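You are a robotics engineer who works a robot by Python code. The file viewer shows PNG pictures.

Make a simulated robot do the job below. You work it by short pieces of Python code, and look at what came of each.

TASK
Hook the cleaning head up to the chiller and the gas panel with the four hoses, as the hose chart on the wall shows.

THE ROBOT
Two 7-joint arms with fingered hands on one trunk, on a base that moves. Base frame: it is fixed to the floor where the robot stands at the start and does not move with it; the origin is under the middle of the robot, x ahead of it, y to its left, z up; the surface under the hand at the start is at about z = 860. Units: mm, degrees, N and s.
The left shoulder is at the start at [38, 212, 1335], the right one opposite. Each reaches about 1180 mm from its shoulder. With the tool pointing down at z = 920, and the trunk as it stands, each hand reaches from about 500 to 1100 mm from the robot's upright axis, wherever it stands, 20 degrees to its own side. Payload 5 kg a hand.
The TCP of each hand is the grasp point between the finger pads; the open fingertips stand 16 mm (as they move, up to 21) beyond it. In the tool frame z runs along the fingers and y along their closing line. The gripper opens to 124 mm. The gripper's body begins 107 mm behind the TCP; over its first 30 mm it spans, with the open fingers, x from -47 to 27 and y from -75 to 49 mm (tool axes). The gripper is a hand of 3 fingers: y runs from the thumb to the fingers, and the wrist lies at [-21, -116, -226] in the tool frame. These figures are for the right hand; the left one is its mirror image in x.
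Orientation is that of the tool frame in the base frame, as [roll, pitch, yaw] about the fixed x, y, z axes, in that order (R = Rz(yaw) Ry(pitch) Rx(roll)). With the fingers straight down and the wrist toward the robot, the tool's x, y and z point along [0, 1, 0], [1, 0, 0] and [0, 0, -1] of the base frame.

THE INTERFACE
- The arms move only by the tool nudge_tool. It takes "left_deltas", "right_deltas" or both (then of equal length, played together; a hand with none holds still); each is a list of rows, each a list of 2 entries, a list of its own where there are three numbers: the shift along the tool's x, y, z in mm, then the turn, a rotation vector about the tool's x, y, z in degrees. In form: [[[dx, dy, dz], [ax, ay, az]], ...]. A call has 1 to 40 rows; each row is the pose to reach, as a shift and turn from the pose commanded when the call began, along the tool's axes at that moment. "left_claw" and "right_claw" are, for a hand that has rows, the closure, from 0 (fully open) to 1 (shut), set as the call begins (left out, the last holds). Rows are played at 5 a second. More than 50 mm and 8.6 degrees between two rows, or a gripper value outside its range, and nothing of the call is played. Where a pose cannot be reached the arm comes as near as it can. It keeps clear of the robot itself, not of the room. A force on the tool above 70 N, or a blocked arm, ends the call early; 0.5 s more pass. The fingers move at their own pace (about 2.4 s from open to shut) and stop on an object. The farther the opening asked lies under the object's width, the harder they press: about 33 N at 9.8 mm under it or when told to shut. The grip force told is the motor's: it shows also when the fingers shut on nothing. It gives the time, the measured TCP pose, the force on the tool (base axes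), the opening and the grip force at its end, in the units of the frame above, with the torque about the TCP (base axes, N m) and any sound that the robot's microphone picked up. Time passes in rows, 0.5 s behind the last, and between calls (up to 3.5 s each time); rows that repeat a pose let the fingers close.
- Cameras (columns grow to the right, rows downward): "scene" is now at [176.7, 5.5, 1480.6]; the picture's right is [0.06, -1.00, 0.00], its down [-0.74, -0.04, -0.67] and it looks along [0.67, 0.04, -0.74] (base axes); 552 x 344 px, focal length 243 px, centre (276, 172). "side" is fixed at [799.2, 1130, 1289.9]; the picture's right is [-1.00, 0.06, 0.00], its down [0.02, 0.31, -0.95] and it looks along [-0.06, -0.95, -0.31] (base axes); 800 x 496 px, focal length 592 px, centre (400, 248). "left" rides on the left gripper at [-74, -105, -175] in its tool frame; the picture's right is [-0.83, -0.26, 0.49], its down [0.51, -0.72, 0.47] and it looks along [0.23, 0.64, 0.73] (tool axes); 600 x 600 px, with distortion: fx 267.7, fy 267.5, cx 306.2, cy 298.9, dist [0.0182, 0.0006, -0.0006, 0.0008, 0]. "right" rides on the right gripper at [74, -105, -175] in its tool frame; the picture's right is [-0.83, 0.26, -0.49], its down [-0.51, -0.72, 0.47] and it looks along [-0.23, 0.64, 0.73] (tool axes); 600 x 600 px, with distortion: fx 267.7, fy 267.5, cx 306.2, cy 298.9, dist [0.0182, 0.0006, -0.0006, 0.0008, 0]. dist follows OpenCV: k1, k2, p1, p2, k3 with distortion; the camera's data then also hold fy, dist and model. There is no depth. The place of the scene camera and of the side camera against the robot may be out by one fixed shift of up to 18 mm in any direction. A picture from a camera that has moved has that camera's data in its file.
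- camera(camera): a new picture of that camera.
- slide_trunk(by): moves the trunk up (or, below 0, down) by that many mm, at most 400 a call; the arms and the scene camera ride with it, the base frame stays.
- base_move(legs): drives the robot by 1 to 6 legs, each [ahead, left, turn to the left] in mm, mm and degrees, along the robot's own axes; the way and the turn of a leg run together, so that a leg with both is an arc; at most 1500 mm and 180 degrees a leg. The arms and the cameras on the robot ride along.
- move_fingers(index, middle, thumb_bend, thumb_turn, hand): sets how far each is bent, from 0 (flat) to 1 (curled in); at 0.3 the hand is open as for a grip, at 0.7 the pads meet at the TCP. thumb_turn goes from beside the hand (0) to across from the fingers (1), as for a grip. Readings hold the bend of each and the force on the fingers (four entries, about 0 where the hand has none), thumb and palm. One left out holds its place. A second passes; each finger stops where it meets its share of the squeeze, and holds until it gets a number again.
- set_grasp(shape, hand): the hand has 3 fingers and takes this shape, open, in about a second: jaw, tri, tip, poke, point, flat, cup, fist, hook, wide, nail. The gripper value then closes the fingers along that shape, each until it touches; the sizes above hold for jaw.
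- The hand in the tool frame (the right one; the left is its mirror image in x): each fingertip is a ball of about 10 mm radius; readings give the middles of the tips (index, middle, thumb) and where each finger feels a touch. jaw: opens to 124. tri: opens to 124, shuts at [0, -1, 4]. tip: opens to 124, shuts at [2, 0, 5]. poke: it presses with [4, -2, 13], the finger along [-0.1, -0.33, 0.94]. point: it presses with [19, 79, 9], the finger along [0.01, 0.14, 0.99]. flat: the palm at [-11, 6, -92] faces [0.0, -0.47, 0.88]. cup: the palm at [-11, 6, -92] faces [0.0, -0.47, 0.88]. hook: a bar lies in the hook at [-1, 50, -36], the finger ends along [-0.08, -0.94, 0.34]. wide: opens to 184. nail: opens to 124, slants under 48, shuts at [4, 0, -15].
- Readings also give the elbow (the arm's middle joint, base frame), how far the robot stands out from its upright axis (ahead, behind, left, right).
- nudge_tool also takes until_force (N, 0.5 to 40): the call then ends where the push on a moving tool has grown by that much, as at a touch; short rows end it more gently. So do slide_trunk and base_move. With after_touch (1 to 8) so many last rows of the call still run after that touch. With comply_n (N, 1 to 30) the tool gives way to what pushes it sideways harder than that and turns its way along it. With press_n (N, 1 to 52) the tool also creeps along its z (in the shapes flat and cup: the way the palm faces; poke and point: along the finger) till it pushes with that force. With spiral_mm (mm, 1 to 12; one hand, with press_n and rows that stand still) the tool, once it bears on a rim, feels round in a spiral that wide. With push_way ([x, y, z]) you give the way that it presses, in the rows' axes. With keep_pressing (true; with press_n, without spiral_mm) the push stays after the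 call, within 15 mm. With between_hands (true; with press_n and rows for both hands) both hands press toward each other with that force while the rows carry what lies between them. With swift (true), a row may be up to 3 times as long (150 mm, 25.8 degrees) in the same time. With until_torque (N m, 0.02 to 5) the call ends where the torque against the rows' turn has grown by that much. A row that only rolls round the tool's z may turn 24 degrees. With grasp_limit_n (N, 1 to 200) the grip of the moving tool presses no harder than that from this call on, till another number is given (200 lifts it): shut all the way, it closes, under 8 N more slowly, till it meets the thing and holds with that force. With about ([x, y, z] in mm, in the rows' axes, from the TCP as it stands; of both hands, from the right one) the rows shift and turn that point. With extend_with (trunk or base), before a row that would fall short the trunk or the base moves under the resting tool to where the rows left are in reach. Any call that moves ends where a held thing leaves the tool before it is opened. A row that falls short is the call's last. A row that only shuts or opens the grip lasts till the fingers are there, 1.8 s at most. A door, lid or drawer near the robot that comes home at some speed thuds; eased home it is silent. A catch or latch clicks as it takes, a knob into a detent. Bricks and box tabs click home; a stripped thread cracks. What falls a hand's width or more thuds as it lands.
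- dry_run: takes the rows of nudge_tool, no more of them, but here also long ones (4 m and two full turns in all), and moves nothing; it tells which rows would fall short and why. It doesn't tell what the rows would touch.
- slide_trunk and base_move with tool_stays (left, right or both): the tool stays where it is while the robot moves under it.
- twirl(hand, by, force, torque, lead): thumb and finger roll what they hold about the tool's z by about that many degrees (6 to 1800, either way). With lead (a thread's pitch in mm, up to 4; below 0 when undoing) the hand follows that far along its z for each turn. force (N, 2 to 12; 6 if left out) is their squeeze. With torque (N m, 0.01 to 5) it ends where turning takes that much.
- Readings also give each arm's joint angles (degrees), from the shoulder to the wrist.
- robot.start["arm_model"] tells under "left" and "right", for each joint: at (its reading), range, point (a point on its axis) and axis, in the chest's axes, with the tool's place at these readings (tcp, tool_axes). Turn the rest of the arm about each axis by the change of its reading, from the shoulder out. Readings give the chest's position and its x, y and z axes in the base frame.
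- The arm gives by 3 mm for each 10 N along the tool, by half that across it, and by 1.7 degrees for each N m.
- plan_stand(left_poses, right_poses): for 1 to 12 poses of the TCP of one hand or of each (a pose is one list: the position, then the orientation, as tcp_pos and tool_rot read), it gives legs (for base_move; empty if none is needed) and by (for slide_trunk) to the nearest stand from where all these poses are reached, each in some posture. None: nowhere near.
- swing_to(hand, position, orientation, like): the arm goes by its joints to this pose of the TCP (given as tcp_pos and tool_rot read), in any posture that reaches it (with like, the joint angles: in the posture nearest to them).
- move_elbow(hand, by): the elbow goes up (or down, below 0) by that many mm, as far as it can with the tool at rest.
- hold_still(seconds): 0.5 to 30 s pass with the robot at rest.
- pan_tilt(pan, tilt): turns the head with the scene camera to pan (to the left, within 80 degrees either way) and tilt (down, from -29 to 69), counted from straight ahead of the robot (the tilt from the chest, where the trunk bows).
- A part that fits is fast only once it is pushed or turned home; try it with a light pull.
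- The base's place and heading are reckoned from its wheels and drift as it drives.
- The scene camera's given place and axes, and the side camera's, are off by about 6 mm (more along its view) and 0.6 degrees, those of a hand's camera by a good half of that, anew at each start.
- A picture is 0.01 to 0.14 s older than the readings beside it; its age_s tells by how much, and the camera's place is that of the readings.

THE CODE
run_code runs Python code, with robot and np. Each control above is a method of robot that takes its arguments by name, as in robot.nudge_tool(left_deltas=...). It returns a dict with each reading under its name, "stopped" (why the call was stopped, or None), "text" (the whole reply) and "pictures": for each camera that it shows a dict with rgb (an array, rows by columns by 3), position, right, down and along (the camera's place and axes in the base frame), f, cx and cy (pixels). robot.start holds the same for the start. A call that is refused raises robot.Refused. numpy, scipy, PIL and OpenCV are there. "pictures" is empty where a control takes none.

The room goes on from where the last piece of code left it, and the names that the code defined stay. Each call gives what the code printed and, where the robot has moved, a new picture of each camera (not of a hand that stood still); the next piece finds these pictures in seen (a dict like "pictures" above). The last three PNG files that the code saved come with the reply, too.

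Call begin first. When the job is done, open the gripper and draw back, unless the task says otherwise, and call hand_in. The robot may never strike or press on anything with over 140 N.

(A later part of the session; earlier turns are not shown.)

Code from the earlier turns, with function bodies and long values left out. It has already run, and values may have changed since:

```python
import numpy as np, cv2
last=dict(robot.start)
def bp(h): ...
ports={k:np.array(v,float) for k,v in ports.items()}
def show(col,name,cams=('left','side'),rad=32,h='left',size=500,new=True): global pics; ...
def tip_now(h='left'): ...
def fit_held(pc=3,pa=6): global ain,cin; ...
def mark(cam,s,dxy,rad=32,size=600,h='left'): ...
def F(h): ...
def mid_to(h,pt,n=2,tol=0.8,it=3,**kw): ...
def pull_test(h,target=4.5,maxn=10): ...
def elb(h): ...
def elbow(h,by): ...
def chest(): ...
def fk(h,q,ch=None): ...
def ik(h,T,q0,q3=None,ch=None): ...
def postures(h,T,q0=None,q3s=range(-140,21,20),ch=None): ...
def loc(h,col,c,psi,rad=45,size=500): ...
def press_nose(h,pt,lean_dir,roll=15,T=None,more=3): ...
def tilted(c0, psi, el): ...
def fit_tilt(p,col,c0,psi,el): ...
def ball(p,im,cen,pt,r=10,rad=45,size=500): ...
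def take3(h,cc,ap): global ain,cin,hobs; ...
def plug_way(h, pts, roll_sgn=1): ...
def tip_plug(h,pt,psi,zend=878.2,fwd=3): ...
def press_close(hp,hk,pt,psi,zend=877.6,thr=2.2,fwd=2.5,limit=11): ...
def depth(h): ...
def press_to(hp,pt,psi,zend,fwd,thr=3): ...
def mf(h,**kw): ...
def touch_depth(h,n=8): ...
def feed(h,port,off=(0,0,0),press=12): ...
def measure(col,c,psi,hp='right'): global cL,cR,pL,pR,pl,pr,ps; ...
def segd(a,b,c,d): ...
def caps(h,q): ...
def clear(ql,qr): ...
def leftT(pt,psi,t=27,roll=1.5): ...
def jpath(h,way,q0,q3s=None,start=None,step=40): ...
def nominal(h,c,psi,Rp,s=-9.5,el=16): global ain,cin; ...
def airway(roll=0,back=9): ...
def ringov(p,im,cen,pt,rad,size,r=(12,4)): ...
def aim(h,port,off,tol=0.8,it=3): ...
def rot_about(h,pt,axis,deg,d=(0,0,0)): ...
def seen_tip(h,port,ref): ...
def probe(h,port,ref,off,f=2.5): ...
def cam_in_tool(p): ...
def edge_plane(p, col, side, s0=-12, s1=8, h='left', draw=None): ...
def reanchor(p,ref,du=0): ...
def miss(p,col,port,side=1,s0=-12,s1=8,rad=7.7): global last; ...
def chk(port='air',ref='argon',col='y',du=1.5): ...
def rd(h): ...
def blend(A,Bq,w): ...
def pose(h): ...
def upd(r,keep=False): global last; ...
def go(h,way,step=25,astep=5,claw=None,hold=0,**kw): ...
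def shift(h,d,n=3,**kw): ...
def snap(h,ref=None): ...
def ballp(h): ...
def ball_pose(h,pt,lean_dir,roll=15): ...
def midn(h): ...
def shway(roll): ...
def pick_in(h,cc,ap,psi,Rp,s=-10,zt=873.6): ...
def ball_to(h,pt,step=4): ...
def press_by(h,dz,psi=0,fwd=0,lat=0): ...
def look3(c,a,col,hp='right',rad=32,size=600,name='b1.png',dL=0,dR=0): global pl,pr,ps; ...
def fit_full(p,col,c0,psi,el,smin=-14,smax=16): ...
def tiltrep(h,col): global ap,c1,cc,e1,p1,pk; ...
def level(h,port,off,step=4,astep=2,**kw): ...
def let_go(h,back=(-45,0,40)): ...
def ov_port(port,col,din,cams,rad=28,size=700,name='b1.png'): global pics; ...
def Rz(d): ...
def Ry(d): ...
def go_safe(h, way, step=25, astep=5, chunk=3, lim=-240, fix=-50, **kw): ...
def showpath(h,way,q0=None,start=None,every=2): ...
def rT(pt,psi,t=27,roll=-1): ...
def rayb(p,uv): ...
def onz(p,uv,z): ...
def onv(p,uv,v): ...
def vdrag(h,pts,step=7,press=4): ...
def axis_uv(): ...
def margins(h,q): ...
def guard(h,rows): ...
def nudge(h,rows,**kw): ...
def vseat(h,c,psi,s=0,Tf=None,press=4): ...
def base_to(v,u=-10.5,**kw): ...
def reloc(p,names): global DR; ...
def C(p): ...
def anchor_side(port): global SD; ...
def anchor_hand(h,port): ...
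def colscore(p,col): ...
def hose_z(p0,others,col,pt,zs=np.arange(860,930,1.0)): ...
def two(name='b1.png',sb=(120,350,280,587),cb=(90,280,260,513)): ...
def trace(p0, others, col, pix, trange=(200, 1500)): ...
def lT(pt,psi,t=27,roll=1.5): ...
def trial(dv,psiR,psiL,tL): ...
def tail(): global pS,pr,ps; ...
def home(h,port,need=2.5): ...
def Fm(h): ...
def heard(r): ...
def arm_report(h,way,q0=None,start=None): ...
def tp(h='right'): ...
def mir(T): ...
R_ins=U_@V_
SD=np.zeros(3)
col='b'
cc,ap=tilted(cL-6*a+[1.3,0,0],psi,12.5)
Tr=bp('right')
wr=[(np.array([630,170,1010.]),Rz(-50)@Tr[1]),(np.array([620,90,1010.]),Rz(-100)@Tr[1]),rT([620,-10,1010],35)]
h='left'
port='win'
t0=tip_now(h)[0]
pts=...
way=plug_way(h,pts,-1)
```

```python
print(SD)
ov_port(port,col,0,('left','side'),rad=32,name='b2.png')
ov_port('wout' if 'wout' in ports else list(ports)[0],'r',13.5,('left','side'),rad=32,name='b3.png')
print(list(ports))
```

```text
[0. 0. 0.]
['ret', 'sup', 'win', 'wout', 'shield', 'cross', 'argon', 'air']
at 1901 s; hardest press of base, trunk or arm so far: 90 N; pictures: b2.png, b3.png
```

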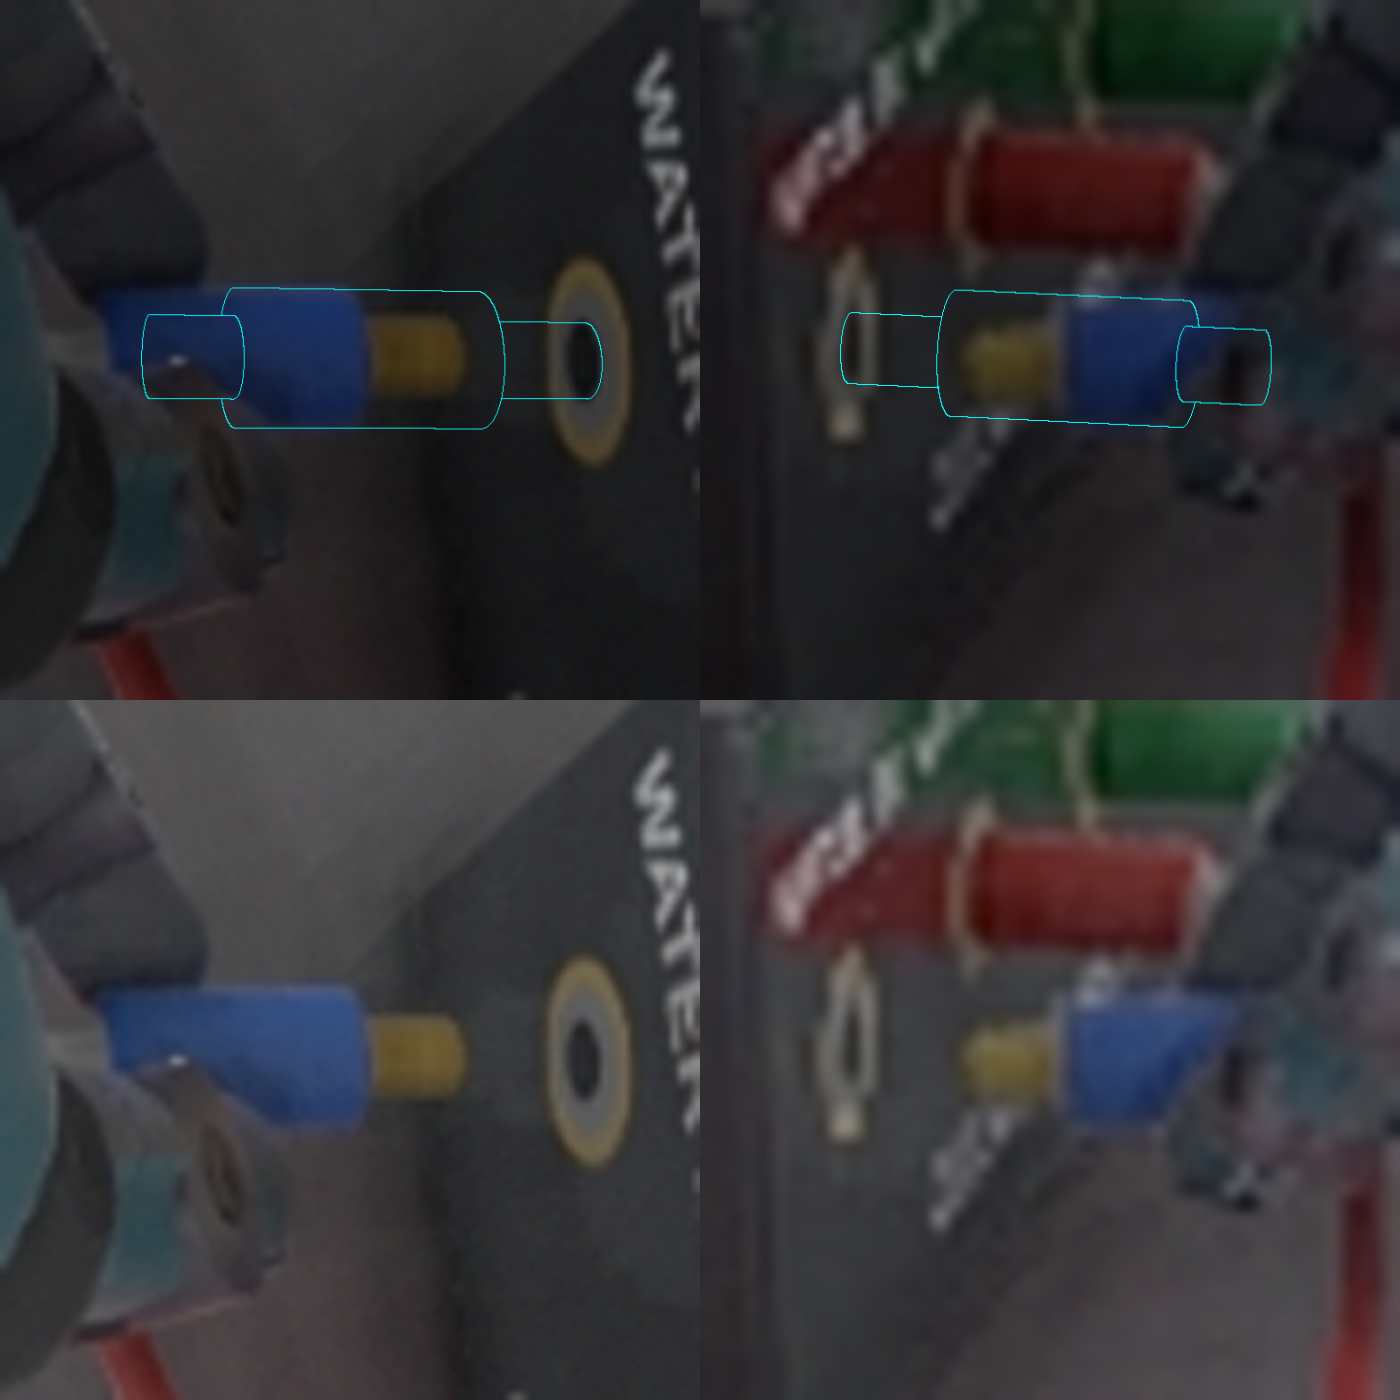

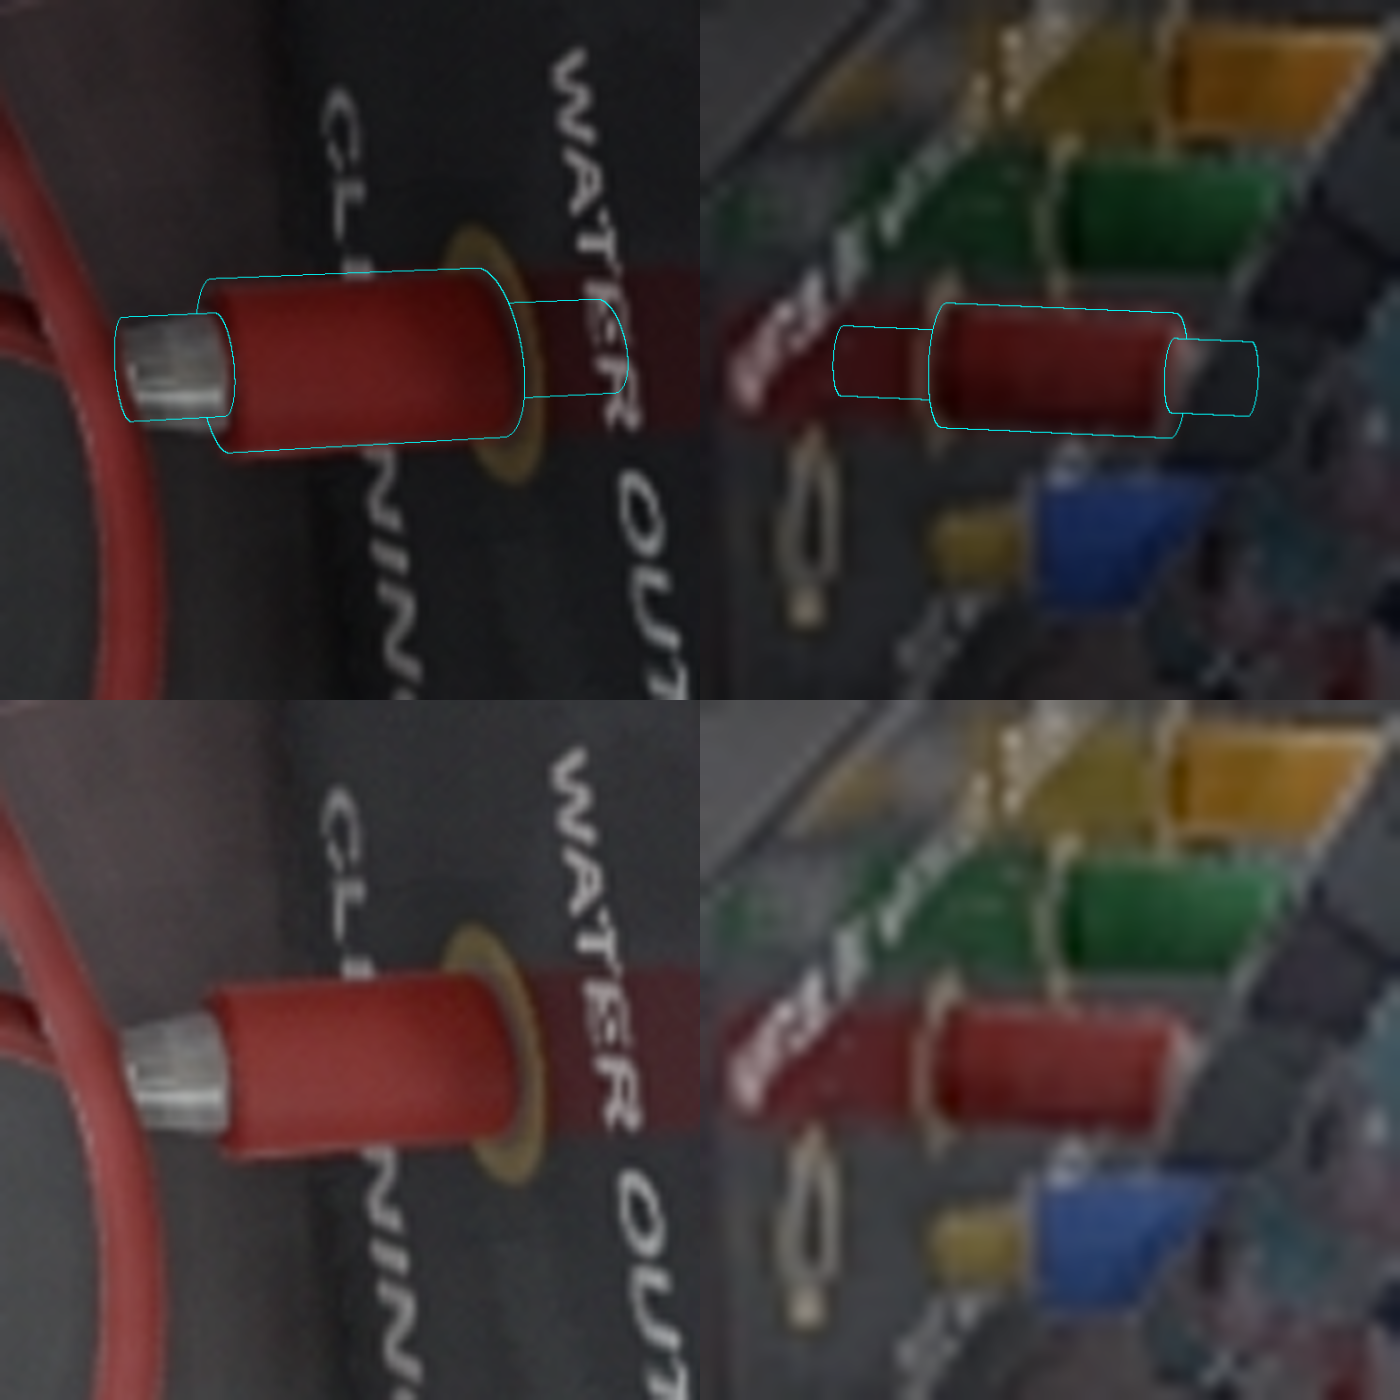

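```python
show(col,'b3.png',('left','side'),32,'left',700)
mark('left',26,(-7,-9),size=700,h='left'); mark('left',13,(-5,-8),size=700,h='left'); mark('left',-13,(0,-2),size=700,h='left')
mark('side',24,(-3,24),size=700,h='left'); mark('side',12,(-1,22),size=700,h='left'); mark('side',0,(0,20),size=700,h='left')
fit_held()
print(tip_now(h),ports[port])
level('left',port,[-5,0,0],step=3)
print(tip_now(h)[0]-ports[port],last['left_joint angles'])
show(col,'b1.png',('left','side'),32,'left',700)
ov_port(port,col,-5,('left','side'),rad=32,name='b2.png')
```

```text
{'left': (269, 301, 369, 401), 'side': (318, 238, 366, 286)}
change [ 0.7  1.6  1.5 -0.7 -1.9] res [-0.  -0.1  0.   0.1 -0.2 -0.  -0.1  0.  -0.2 -0.1 -0.2 -0.1] cin [-7.3  0.6 12.8] ain [-0.753, -0.136, 0.644]
(array([850.1, 269.1, 912.6]), array([ 1.,  0., -0.])) [866.3 268.4 913.9]
left uvz [819.4 268.1 919.4] F [-0.6  0.8  0.2] w 11.0 gf 6.3 elb [ 389.  516. 1014.] j [62, 5, -50, 80, -1, -107, 157] t 1901.9
tips [[-2.2, 16.5, 5.3], [13.2, -2.3, -70.7], [-0.2, -16.2, 3.3]] ff [6.1, 0.1, 0.1, 0.0, 5.6, 0.0] w 11.0 gf 6.3 ['left_touch: [[-1.9, 9.2, 4.3], -, [-2.1, -7.7, 4.2]]']
[-4.8  0.5 -0. ] [62.0, 4.8, -49.6, 80.0, -1.3, -106.9, 157.0]
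{'left': (268, 300, 368, 400), 'side': (312, 239, 360, 287)}
at 1902 s; hardest press of base, trunk or arm so far: 90 N; pictures: scene, left, side, b3.png, b1.png, b2.png
```

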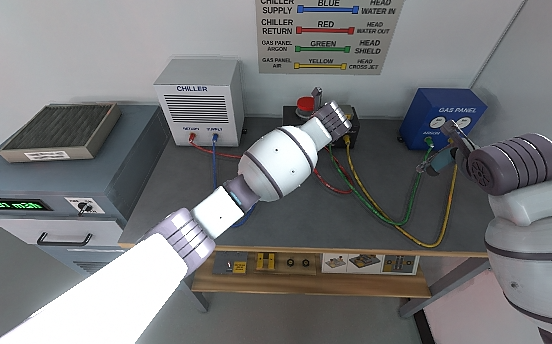

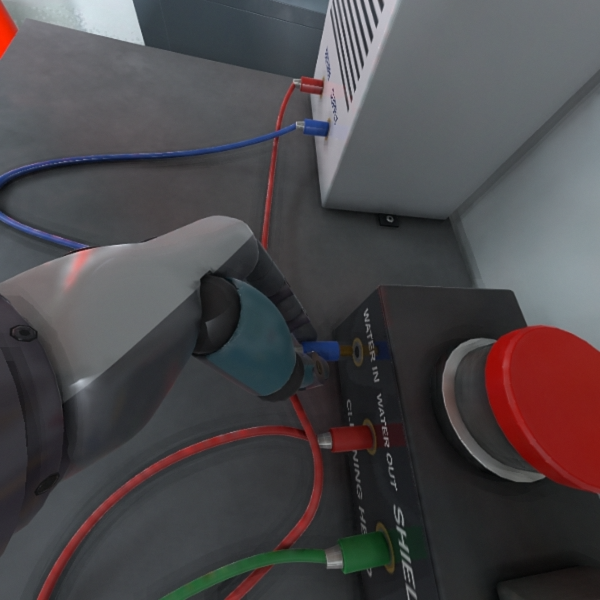

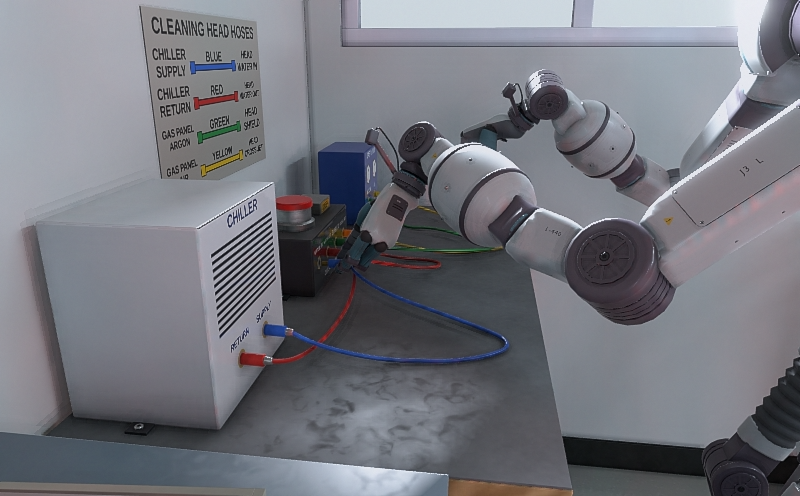

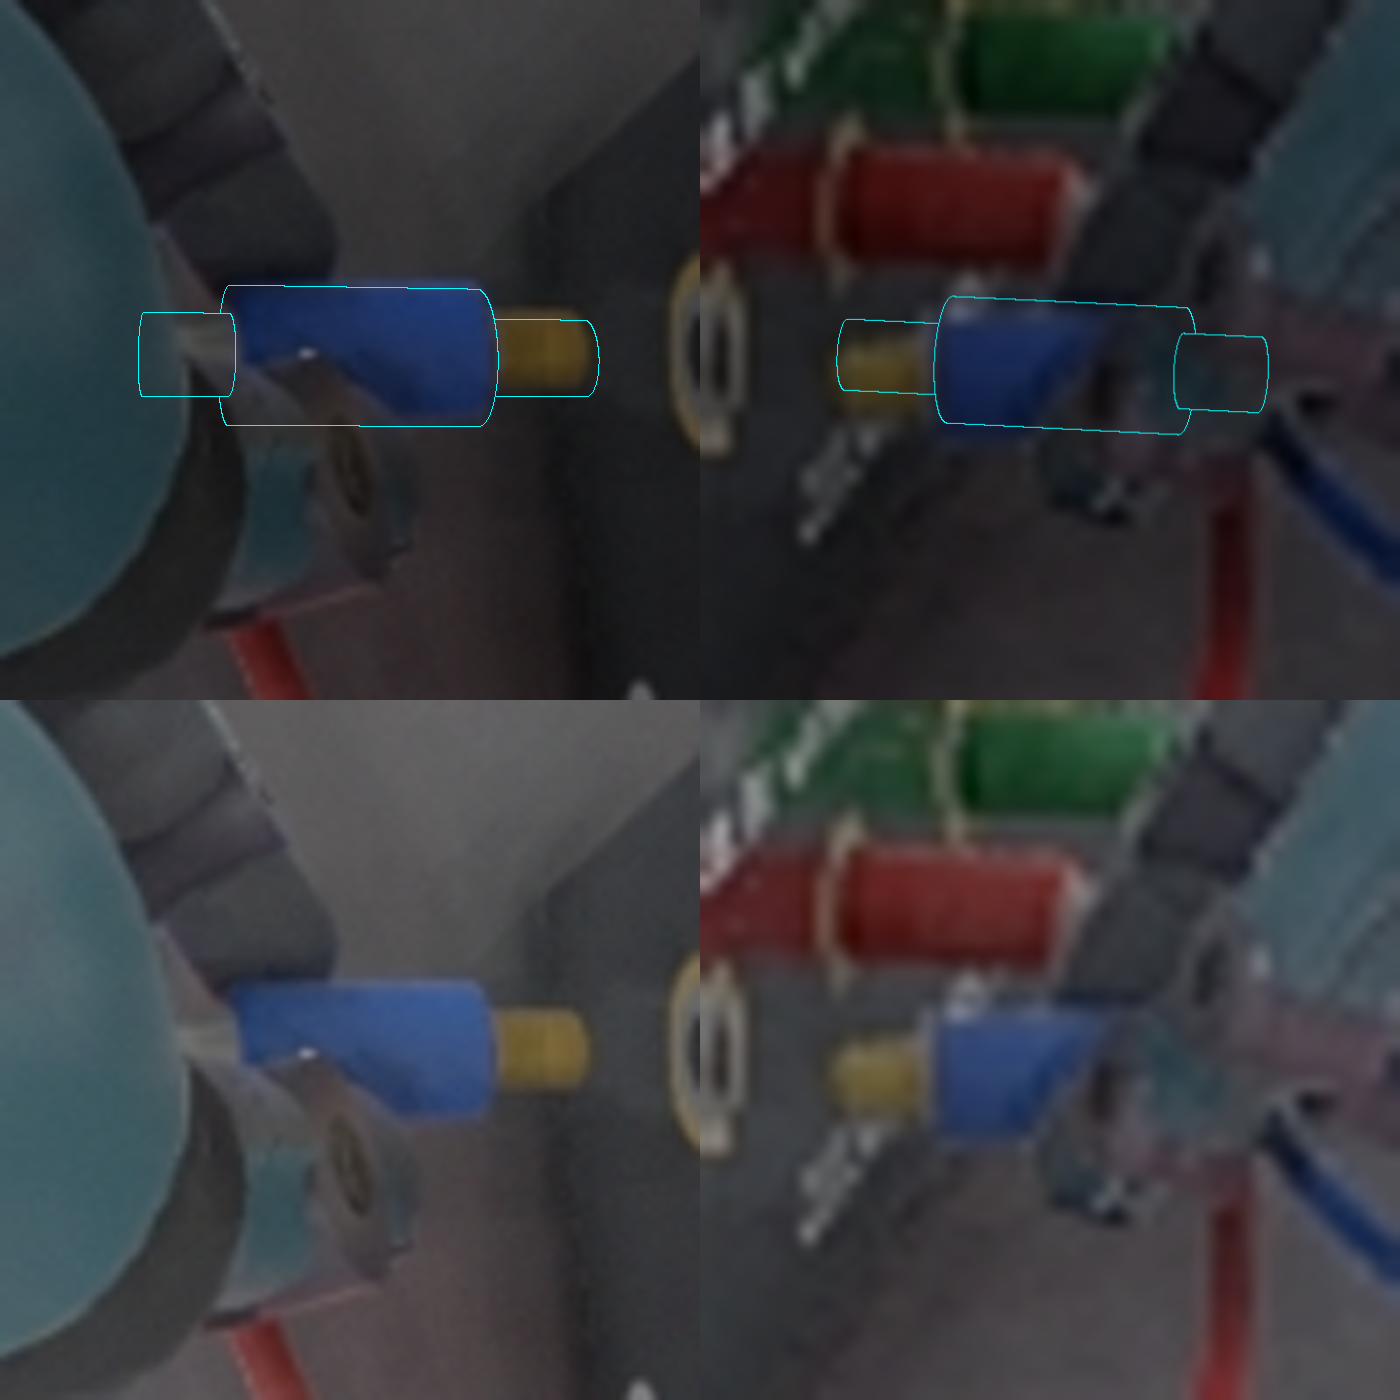

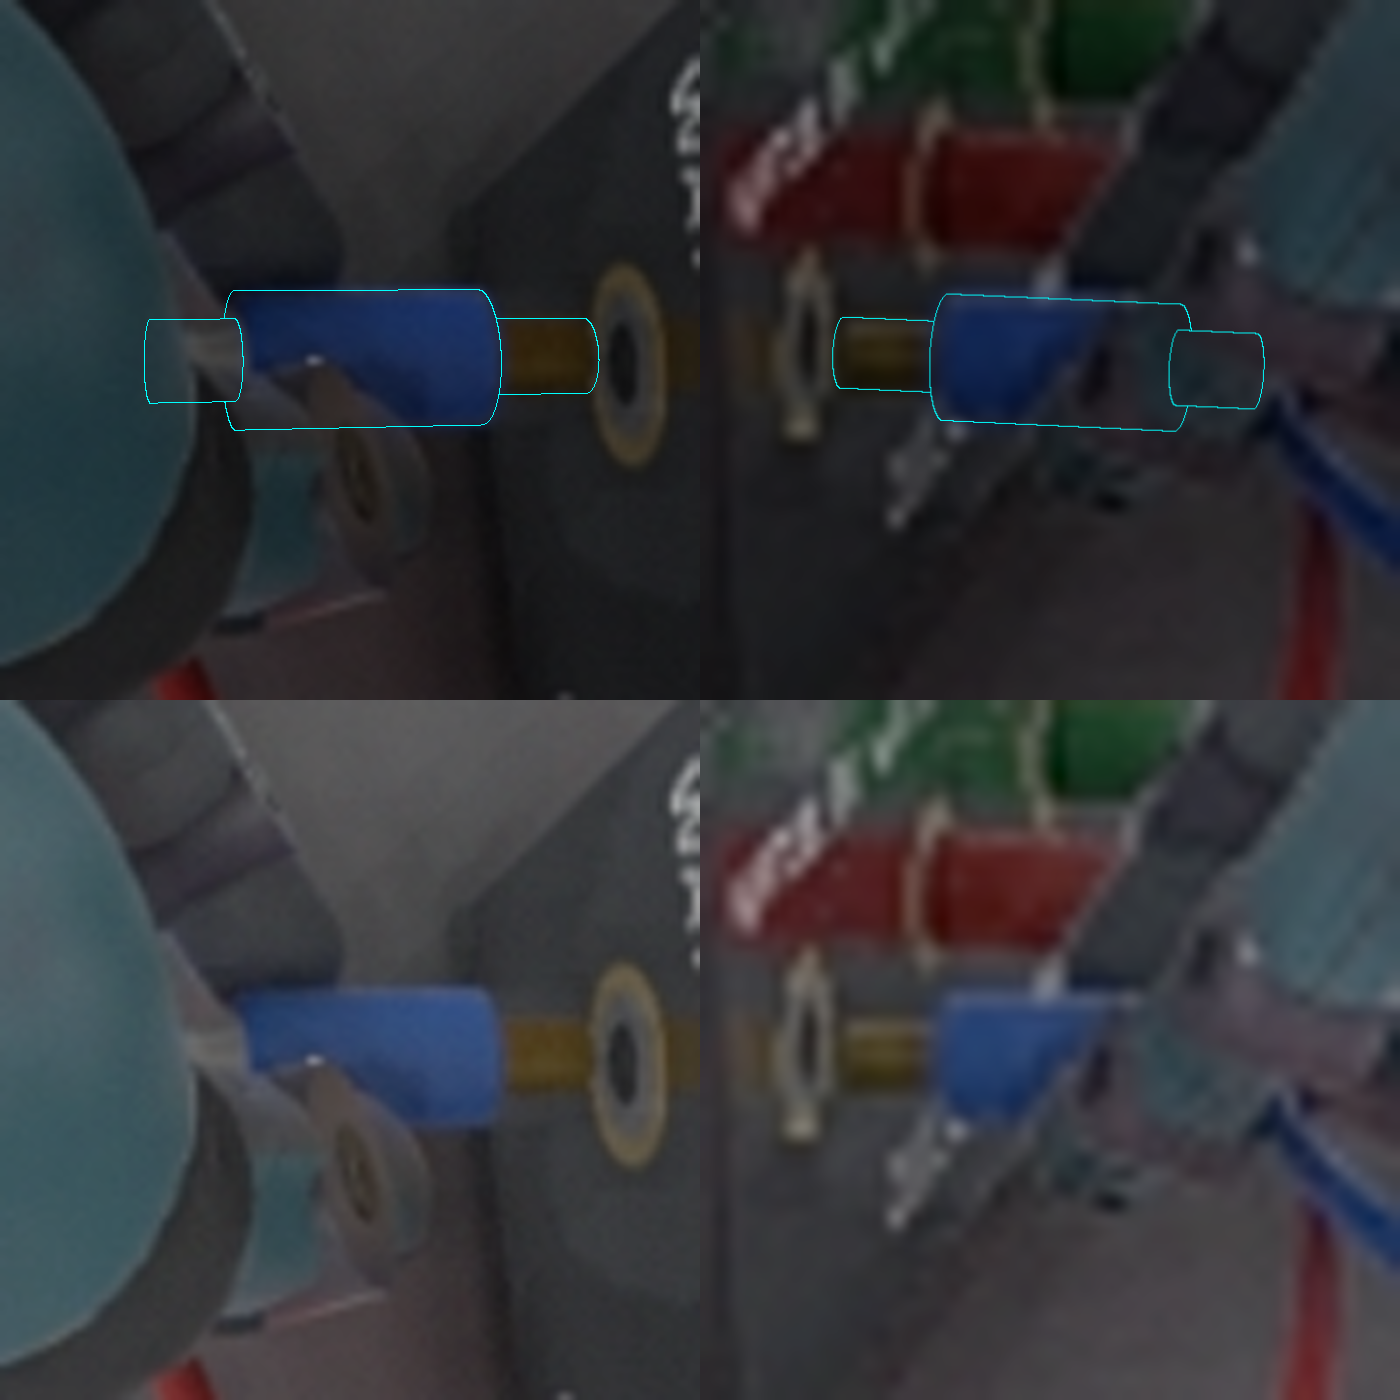

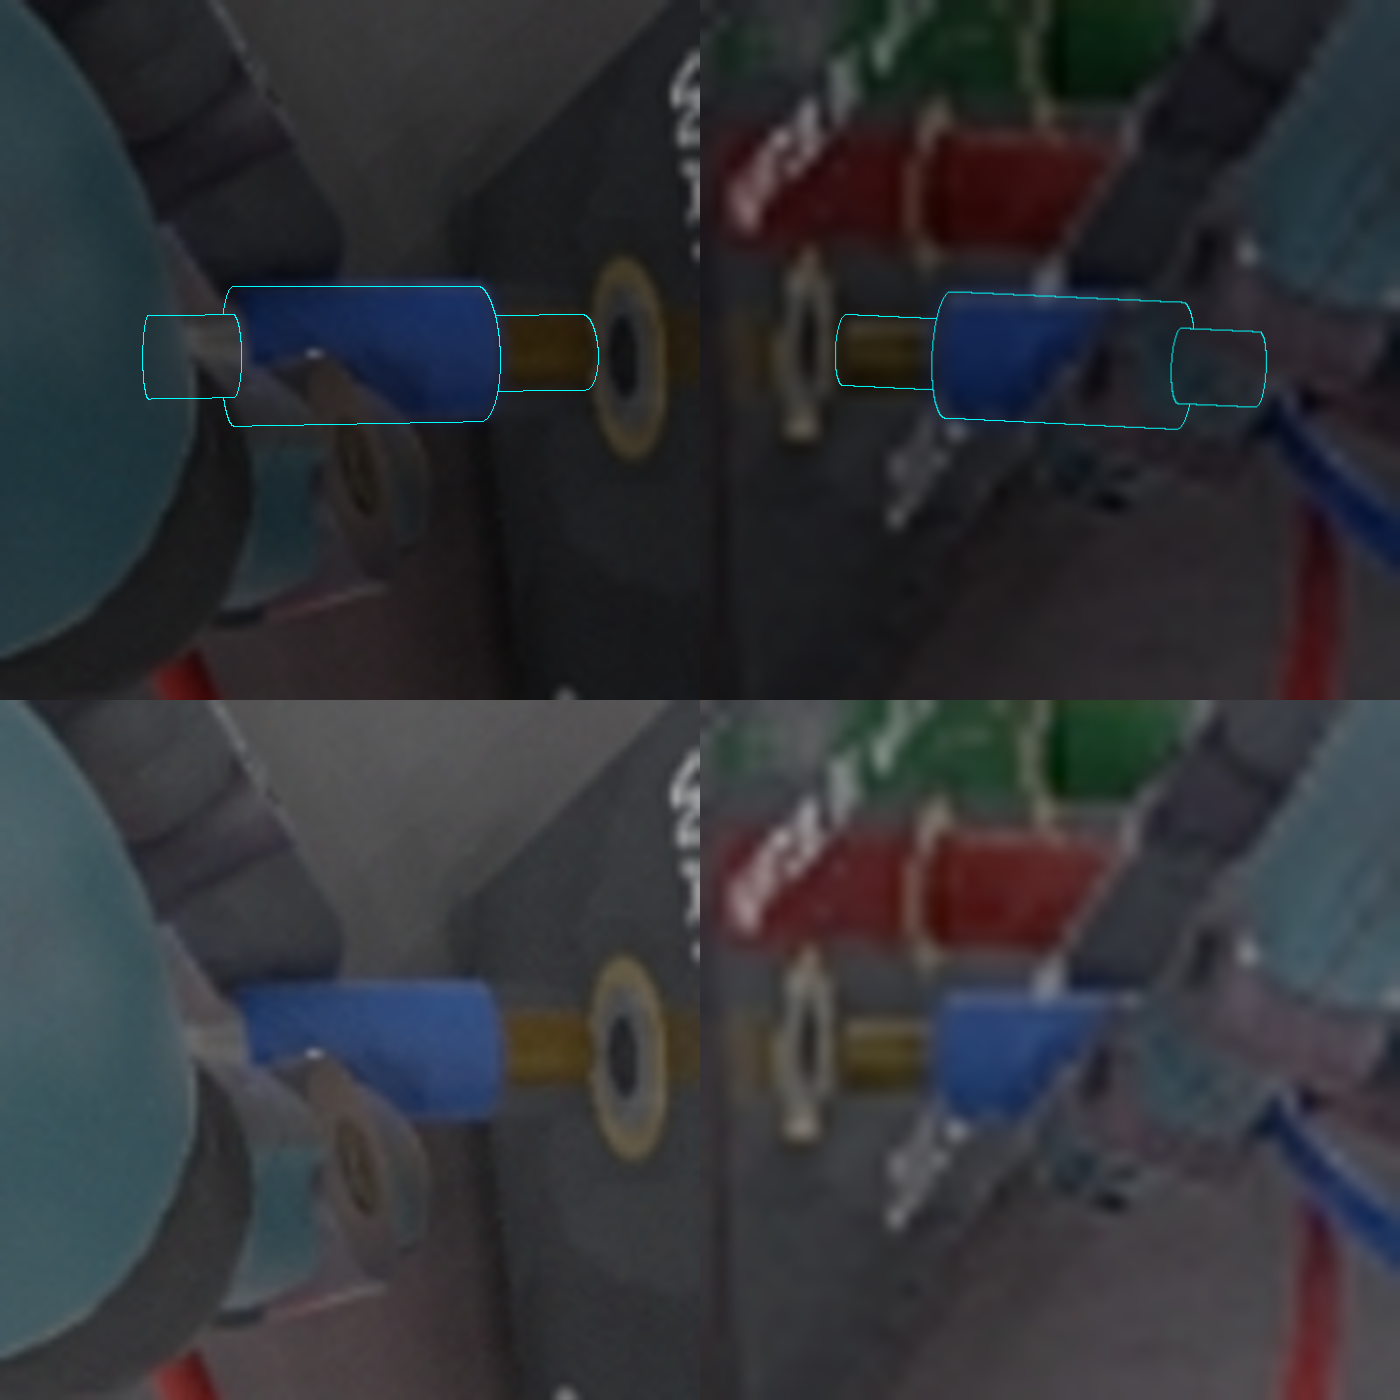

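```python
shift(h,[2.5,-1.0,0.1],n=3)
print(tip_now(h)[0]-ports[port],F(h))
r=shift(h,[0,0,0],n=7,press_n=5,way=[1,-0.1,0.03])
print(tip_now(h)[0]-ports[port],F(h),heard(r)); tp(h)
show(col,'b1.png',('left','side'),32,'left',700)
```

```text
[-2.3 -0.4 -0.2] [0.1 0.1 0.1]
[ 4.  -1.2 -0.2] [-3.8  0.7 -0.3] []
[-3.3, 15.5, 5.3] [-0.6, -14.9, 4.3] [[-1.7, 9.3, 4.2], None, [-0.5, -7.4, 4.8]] [12.6, 0.1, 0.0, 0.0, 11.9, 0.1] [-3.8  0.7 -0.3] 12.0
{'left': (268, 300, 368, 400), 'side': (308, 238, 356, 286)}
at 1905 s; hardest press of base, trunk or arm so far: 90 N; pictures: scene, left, side, b1.png
```

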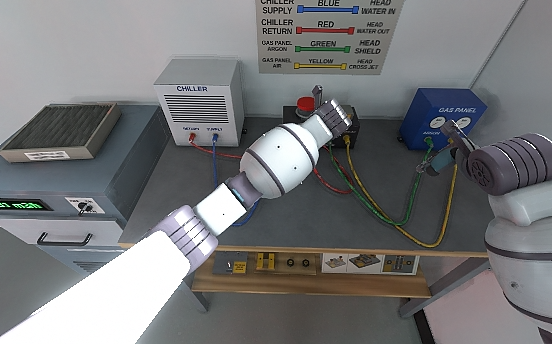

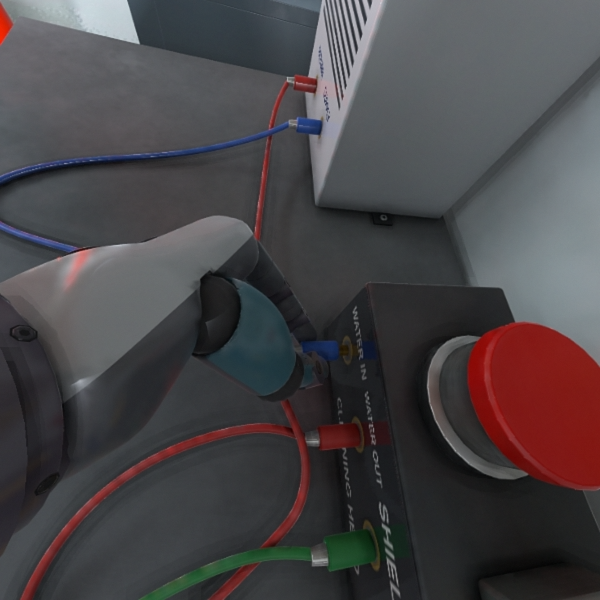

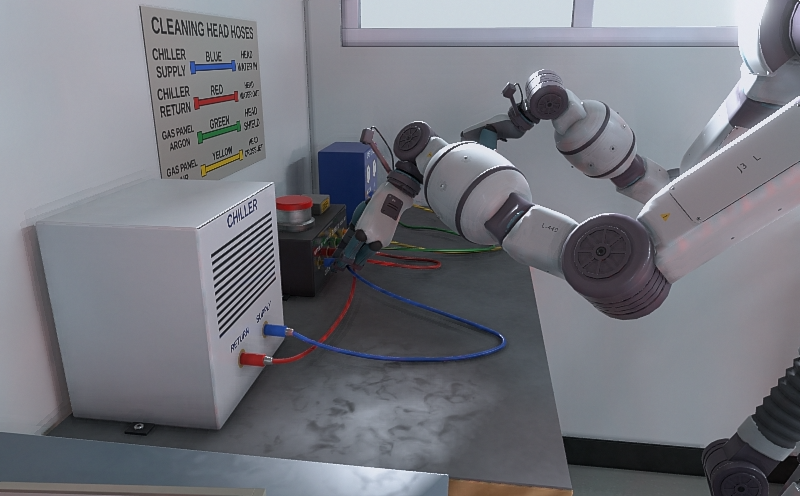

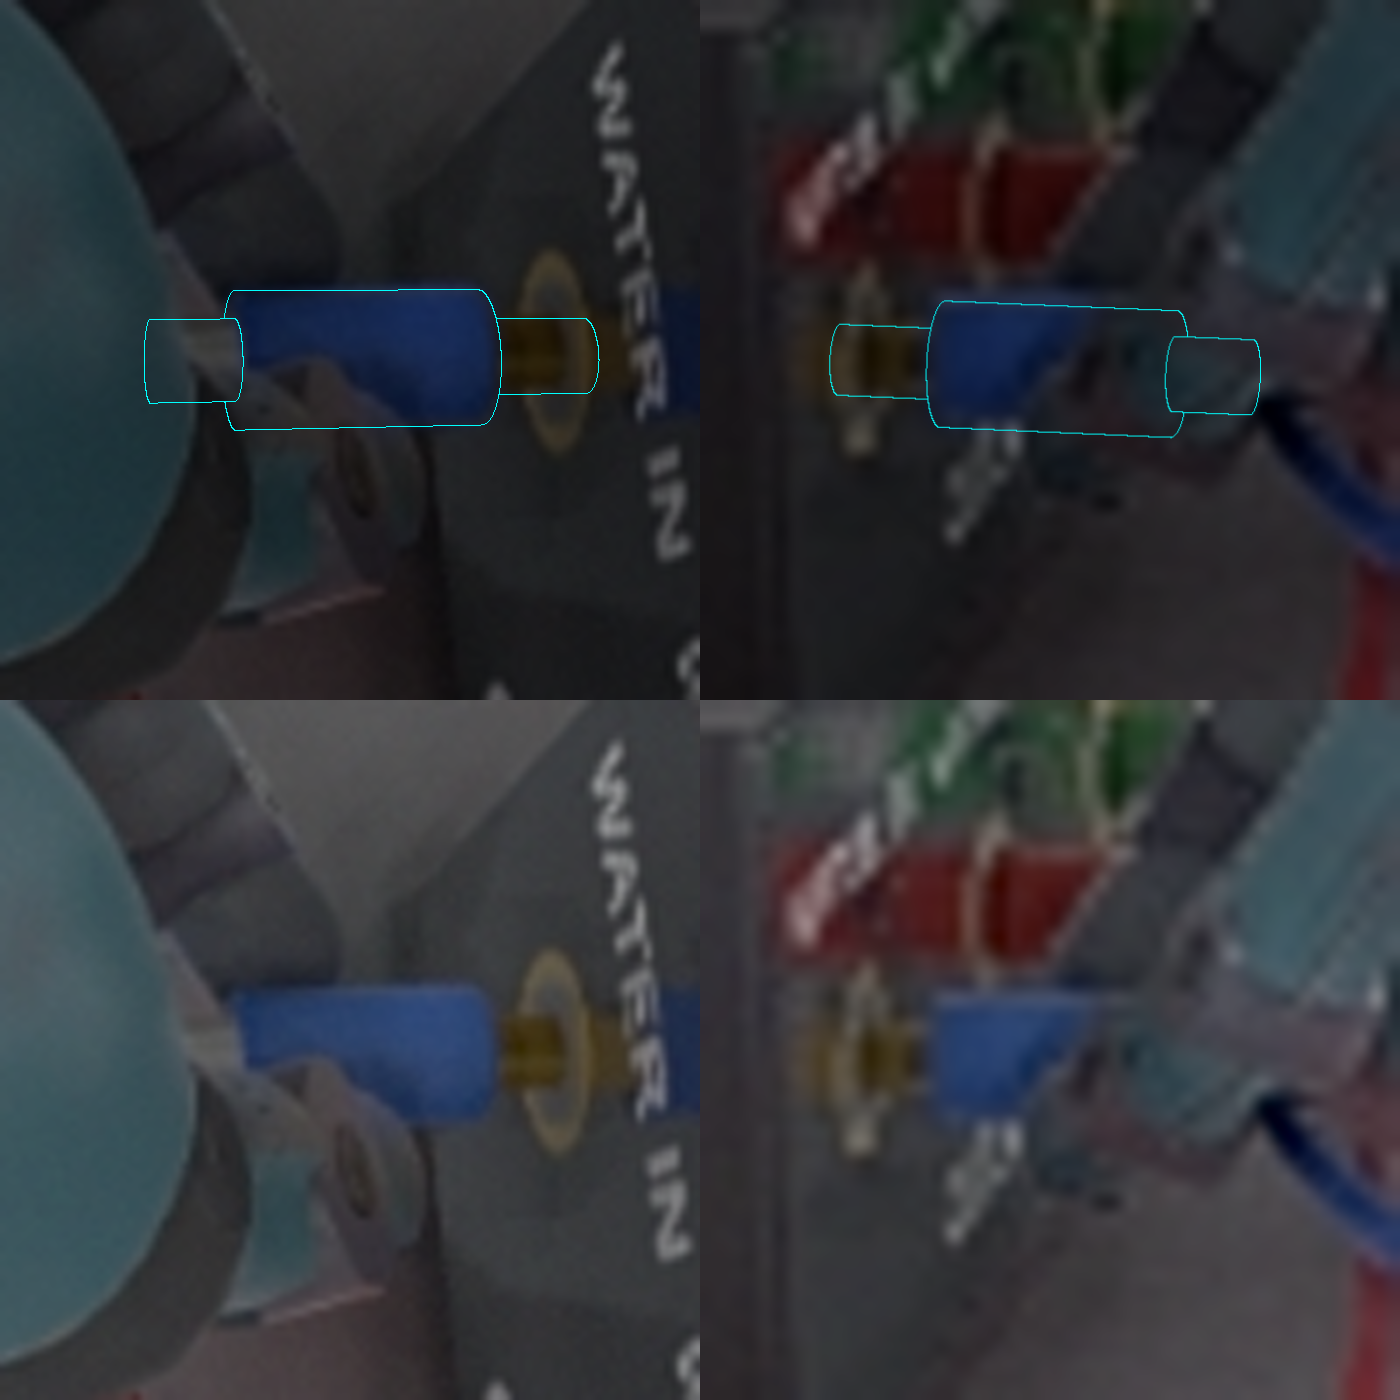

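```python
r=shift(h,[0,0,0],n=7,press_n=11,way=[1,-0.05,-0.05])
print(tip_now(h)[0]-ports[port],F(h),heard(r)); tp(h)
if (tip_now(h)[0]-ports[port])[0]>6:
    r=shift(h,[0,0,0],n=9,press_n=11,way=[1,-0.05,-0.05],claw=1.0,grasp_limit_n=200)
    print(tip_now(h)[0]-ports[port],F(h),heard(r)); tp(h)
print(last['left_joint angles'])
show(col,'b1.png',('left','side'),32,'left',700)
```

```text
[ 8.9 -0.1  0.1] [-7.8  0.9 -0.6] []
[-2.6, 15.2, 5.6] [-0.1, -13.7, 3.2] [[-1.6, 10.3, 3.9], None, [-0.9, -6.5, 3.9]] [14.5, 0.0, 0.0, 0.0, 12.8, 0.1] [-7.8  0.9 -0.6] 12.2
[10.6 -0.8  0.3] [-11.1   1.   -0.8] []
[-2.6, 15.2, 5.6] [-0.4, -13.3, 3.4] [[-1.9, 9.8, 4.2], None, [-1.6, -6.2, 3.5]] [31.3, 0.0, 0.1, 0.0, 29.7, 0.1] [-11.1   1.   -0.8] 10.9
[63.2, 3.6, -49.0, 76.6, -1.4, -105.2, 156.3]
{'left': (268, 300, 368, 400), 'side': (304, 238, 352, 286)}
at 1909 s; hardest press of base, trunk or arm so far: 90 N; pictures: scene, left, side, b1.png
```

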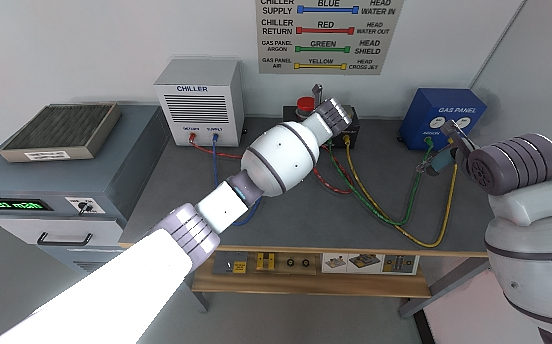

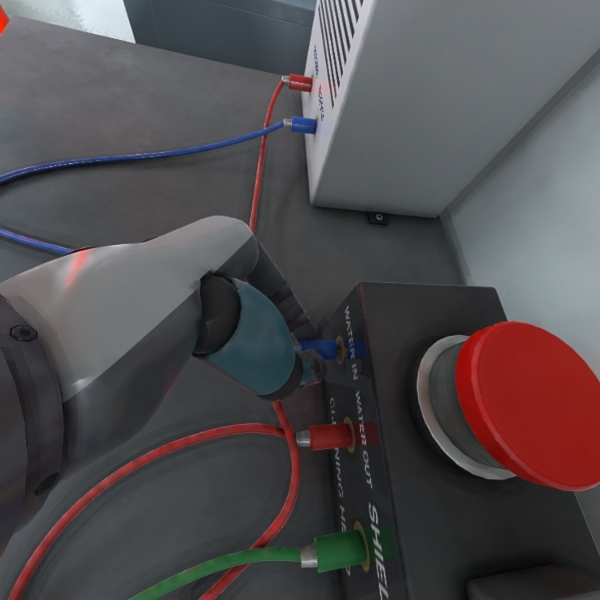

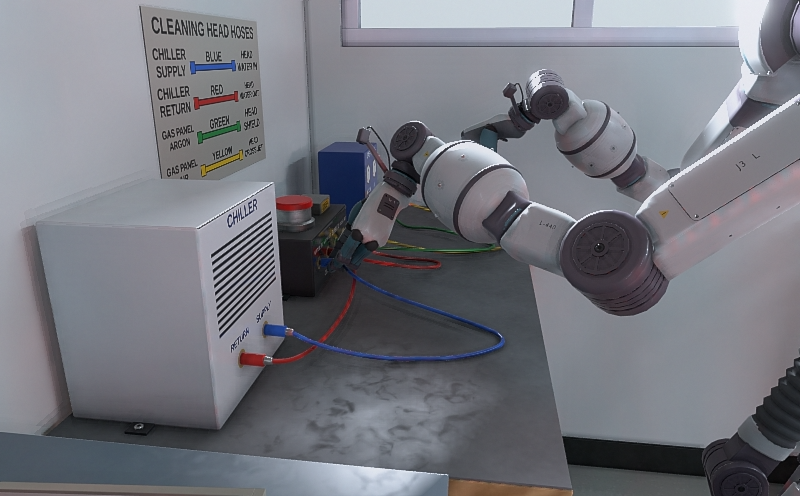

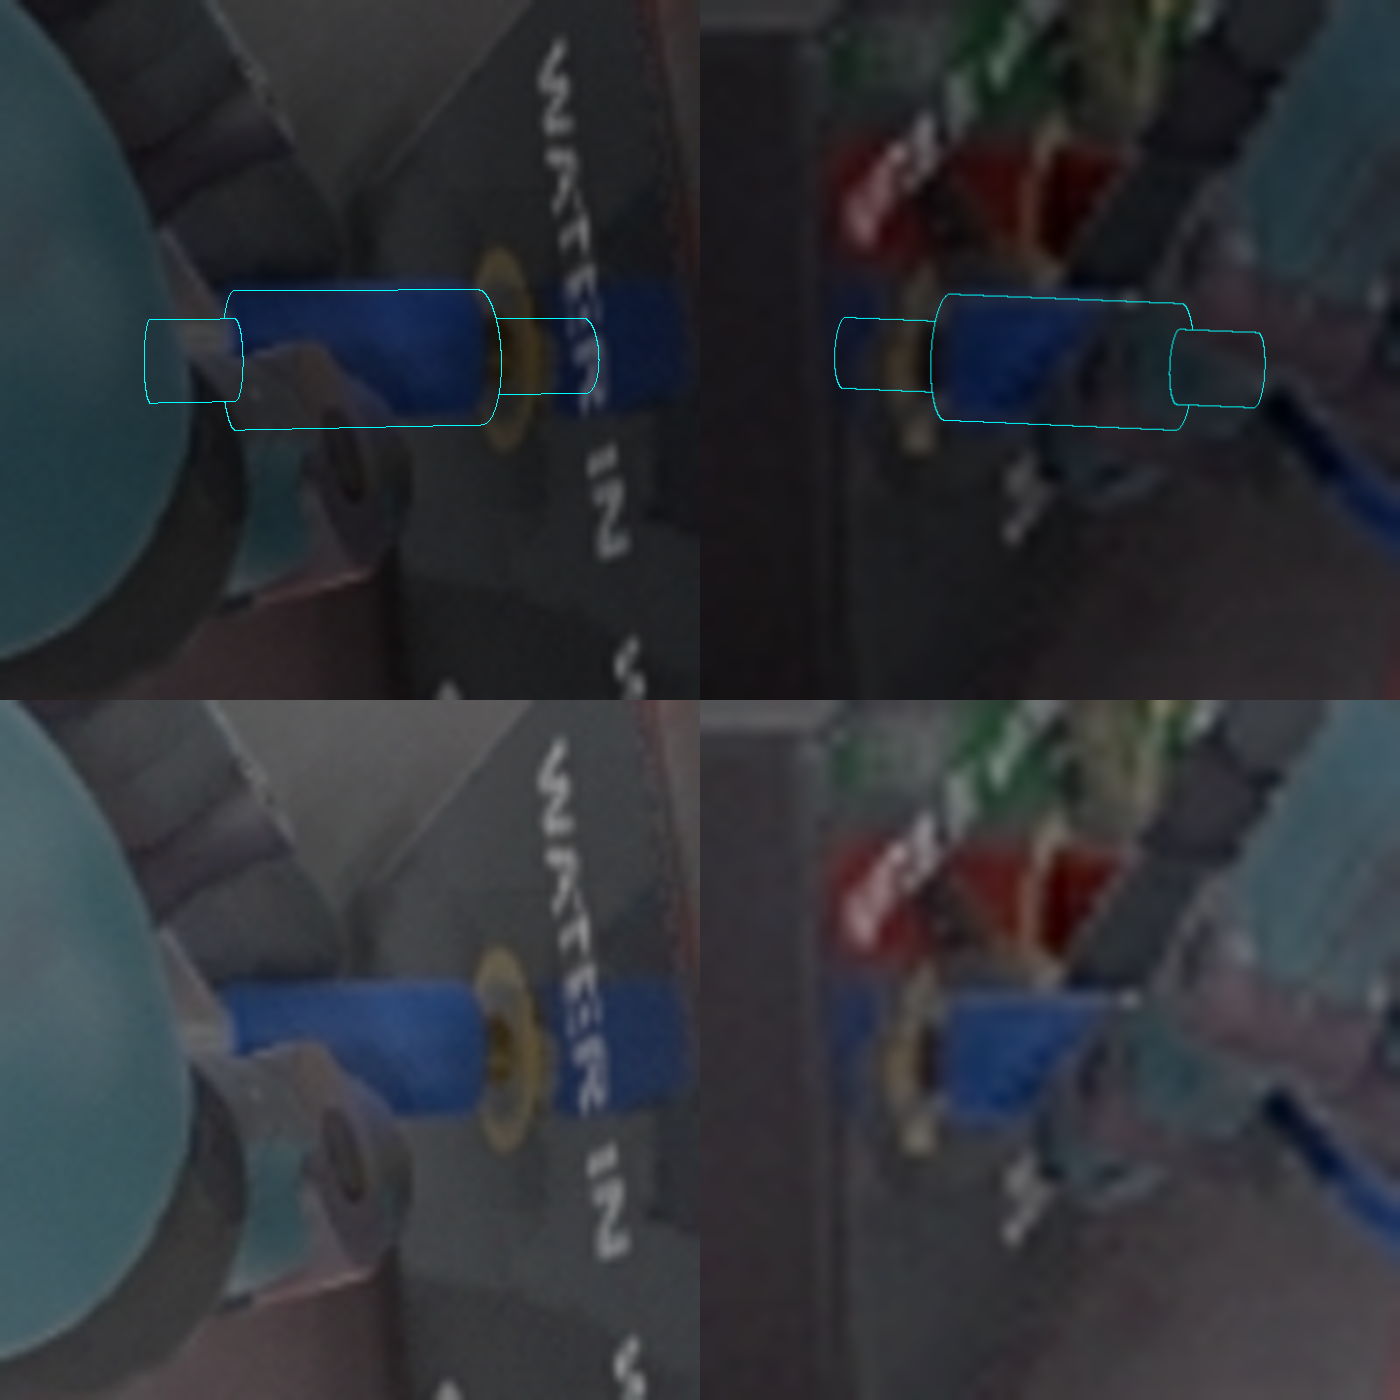

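```python
r=shift(h,[0,0,0],n=10,press_n=28,way=[1,-0.2,-0.05])
print(tip_now(h)[0]-ports[port],F(h),heard(r)); tp(h)
ov_port(port,col,13.5,('left','side'))
```

```text
[21.  -1.8  1.3] [-23.6   4.3   1.5] ['heard: snap']
[-1.8, 18.1, 5.2] [3.7, -10.1, 1.5] [[-0.9, 12.7, 4.8], None, [2.6, -3.5, 2.3]] [36.5, 0.1, 0.0, 0.0, 32.3, 0.1] [-23.6   4.3   1.5] 10.8
at 1911 s; hardest press of base, trunk or arm so far: 90 N; pictures: scene, left, side, b1.png
```

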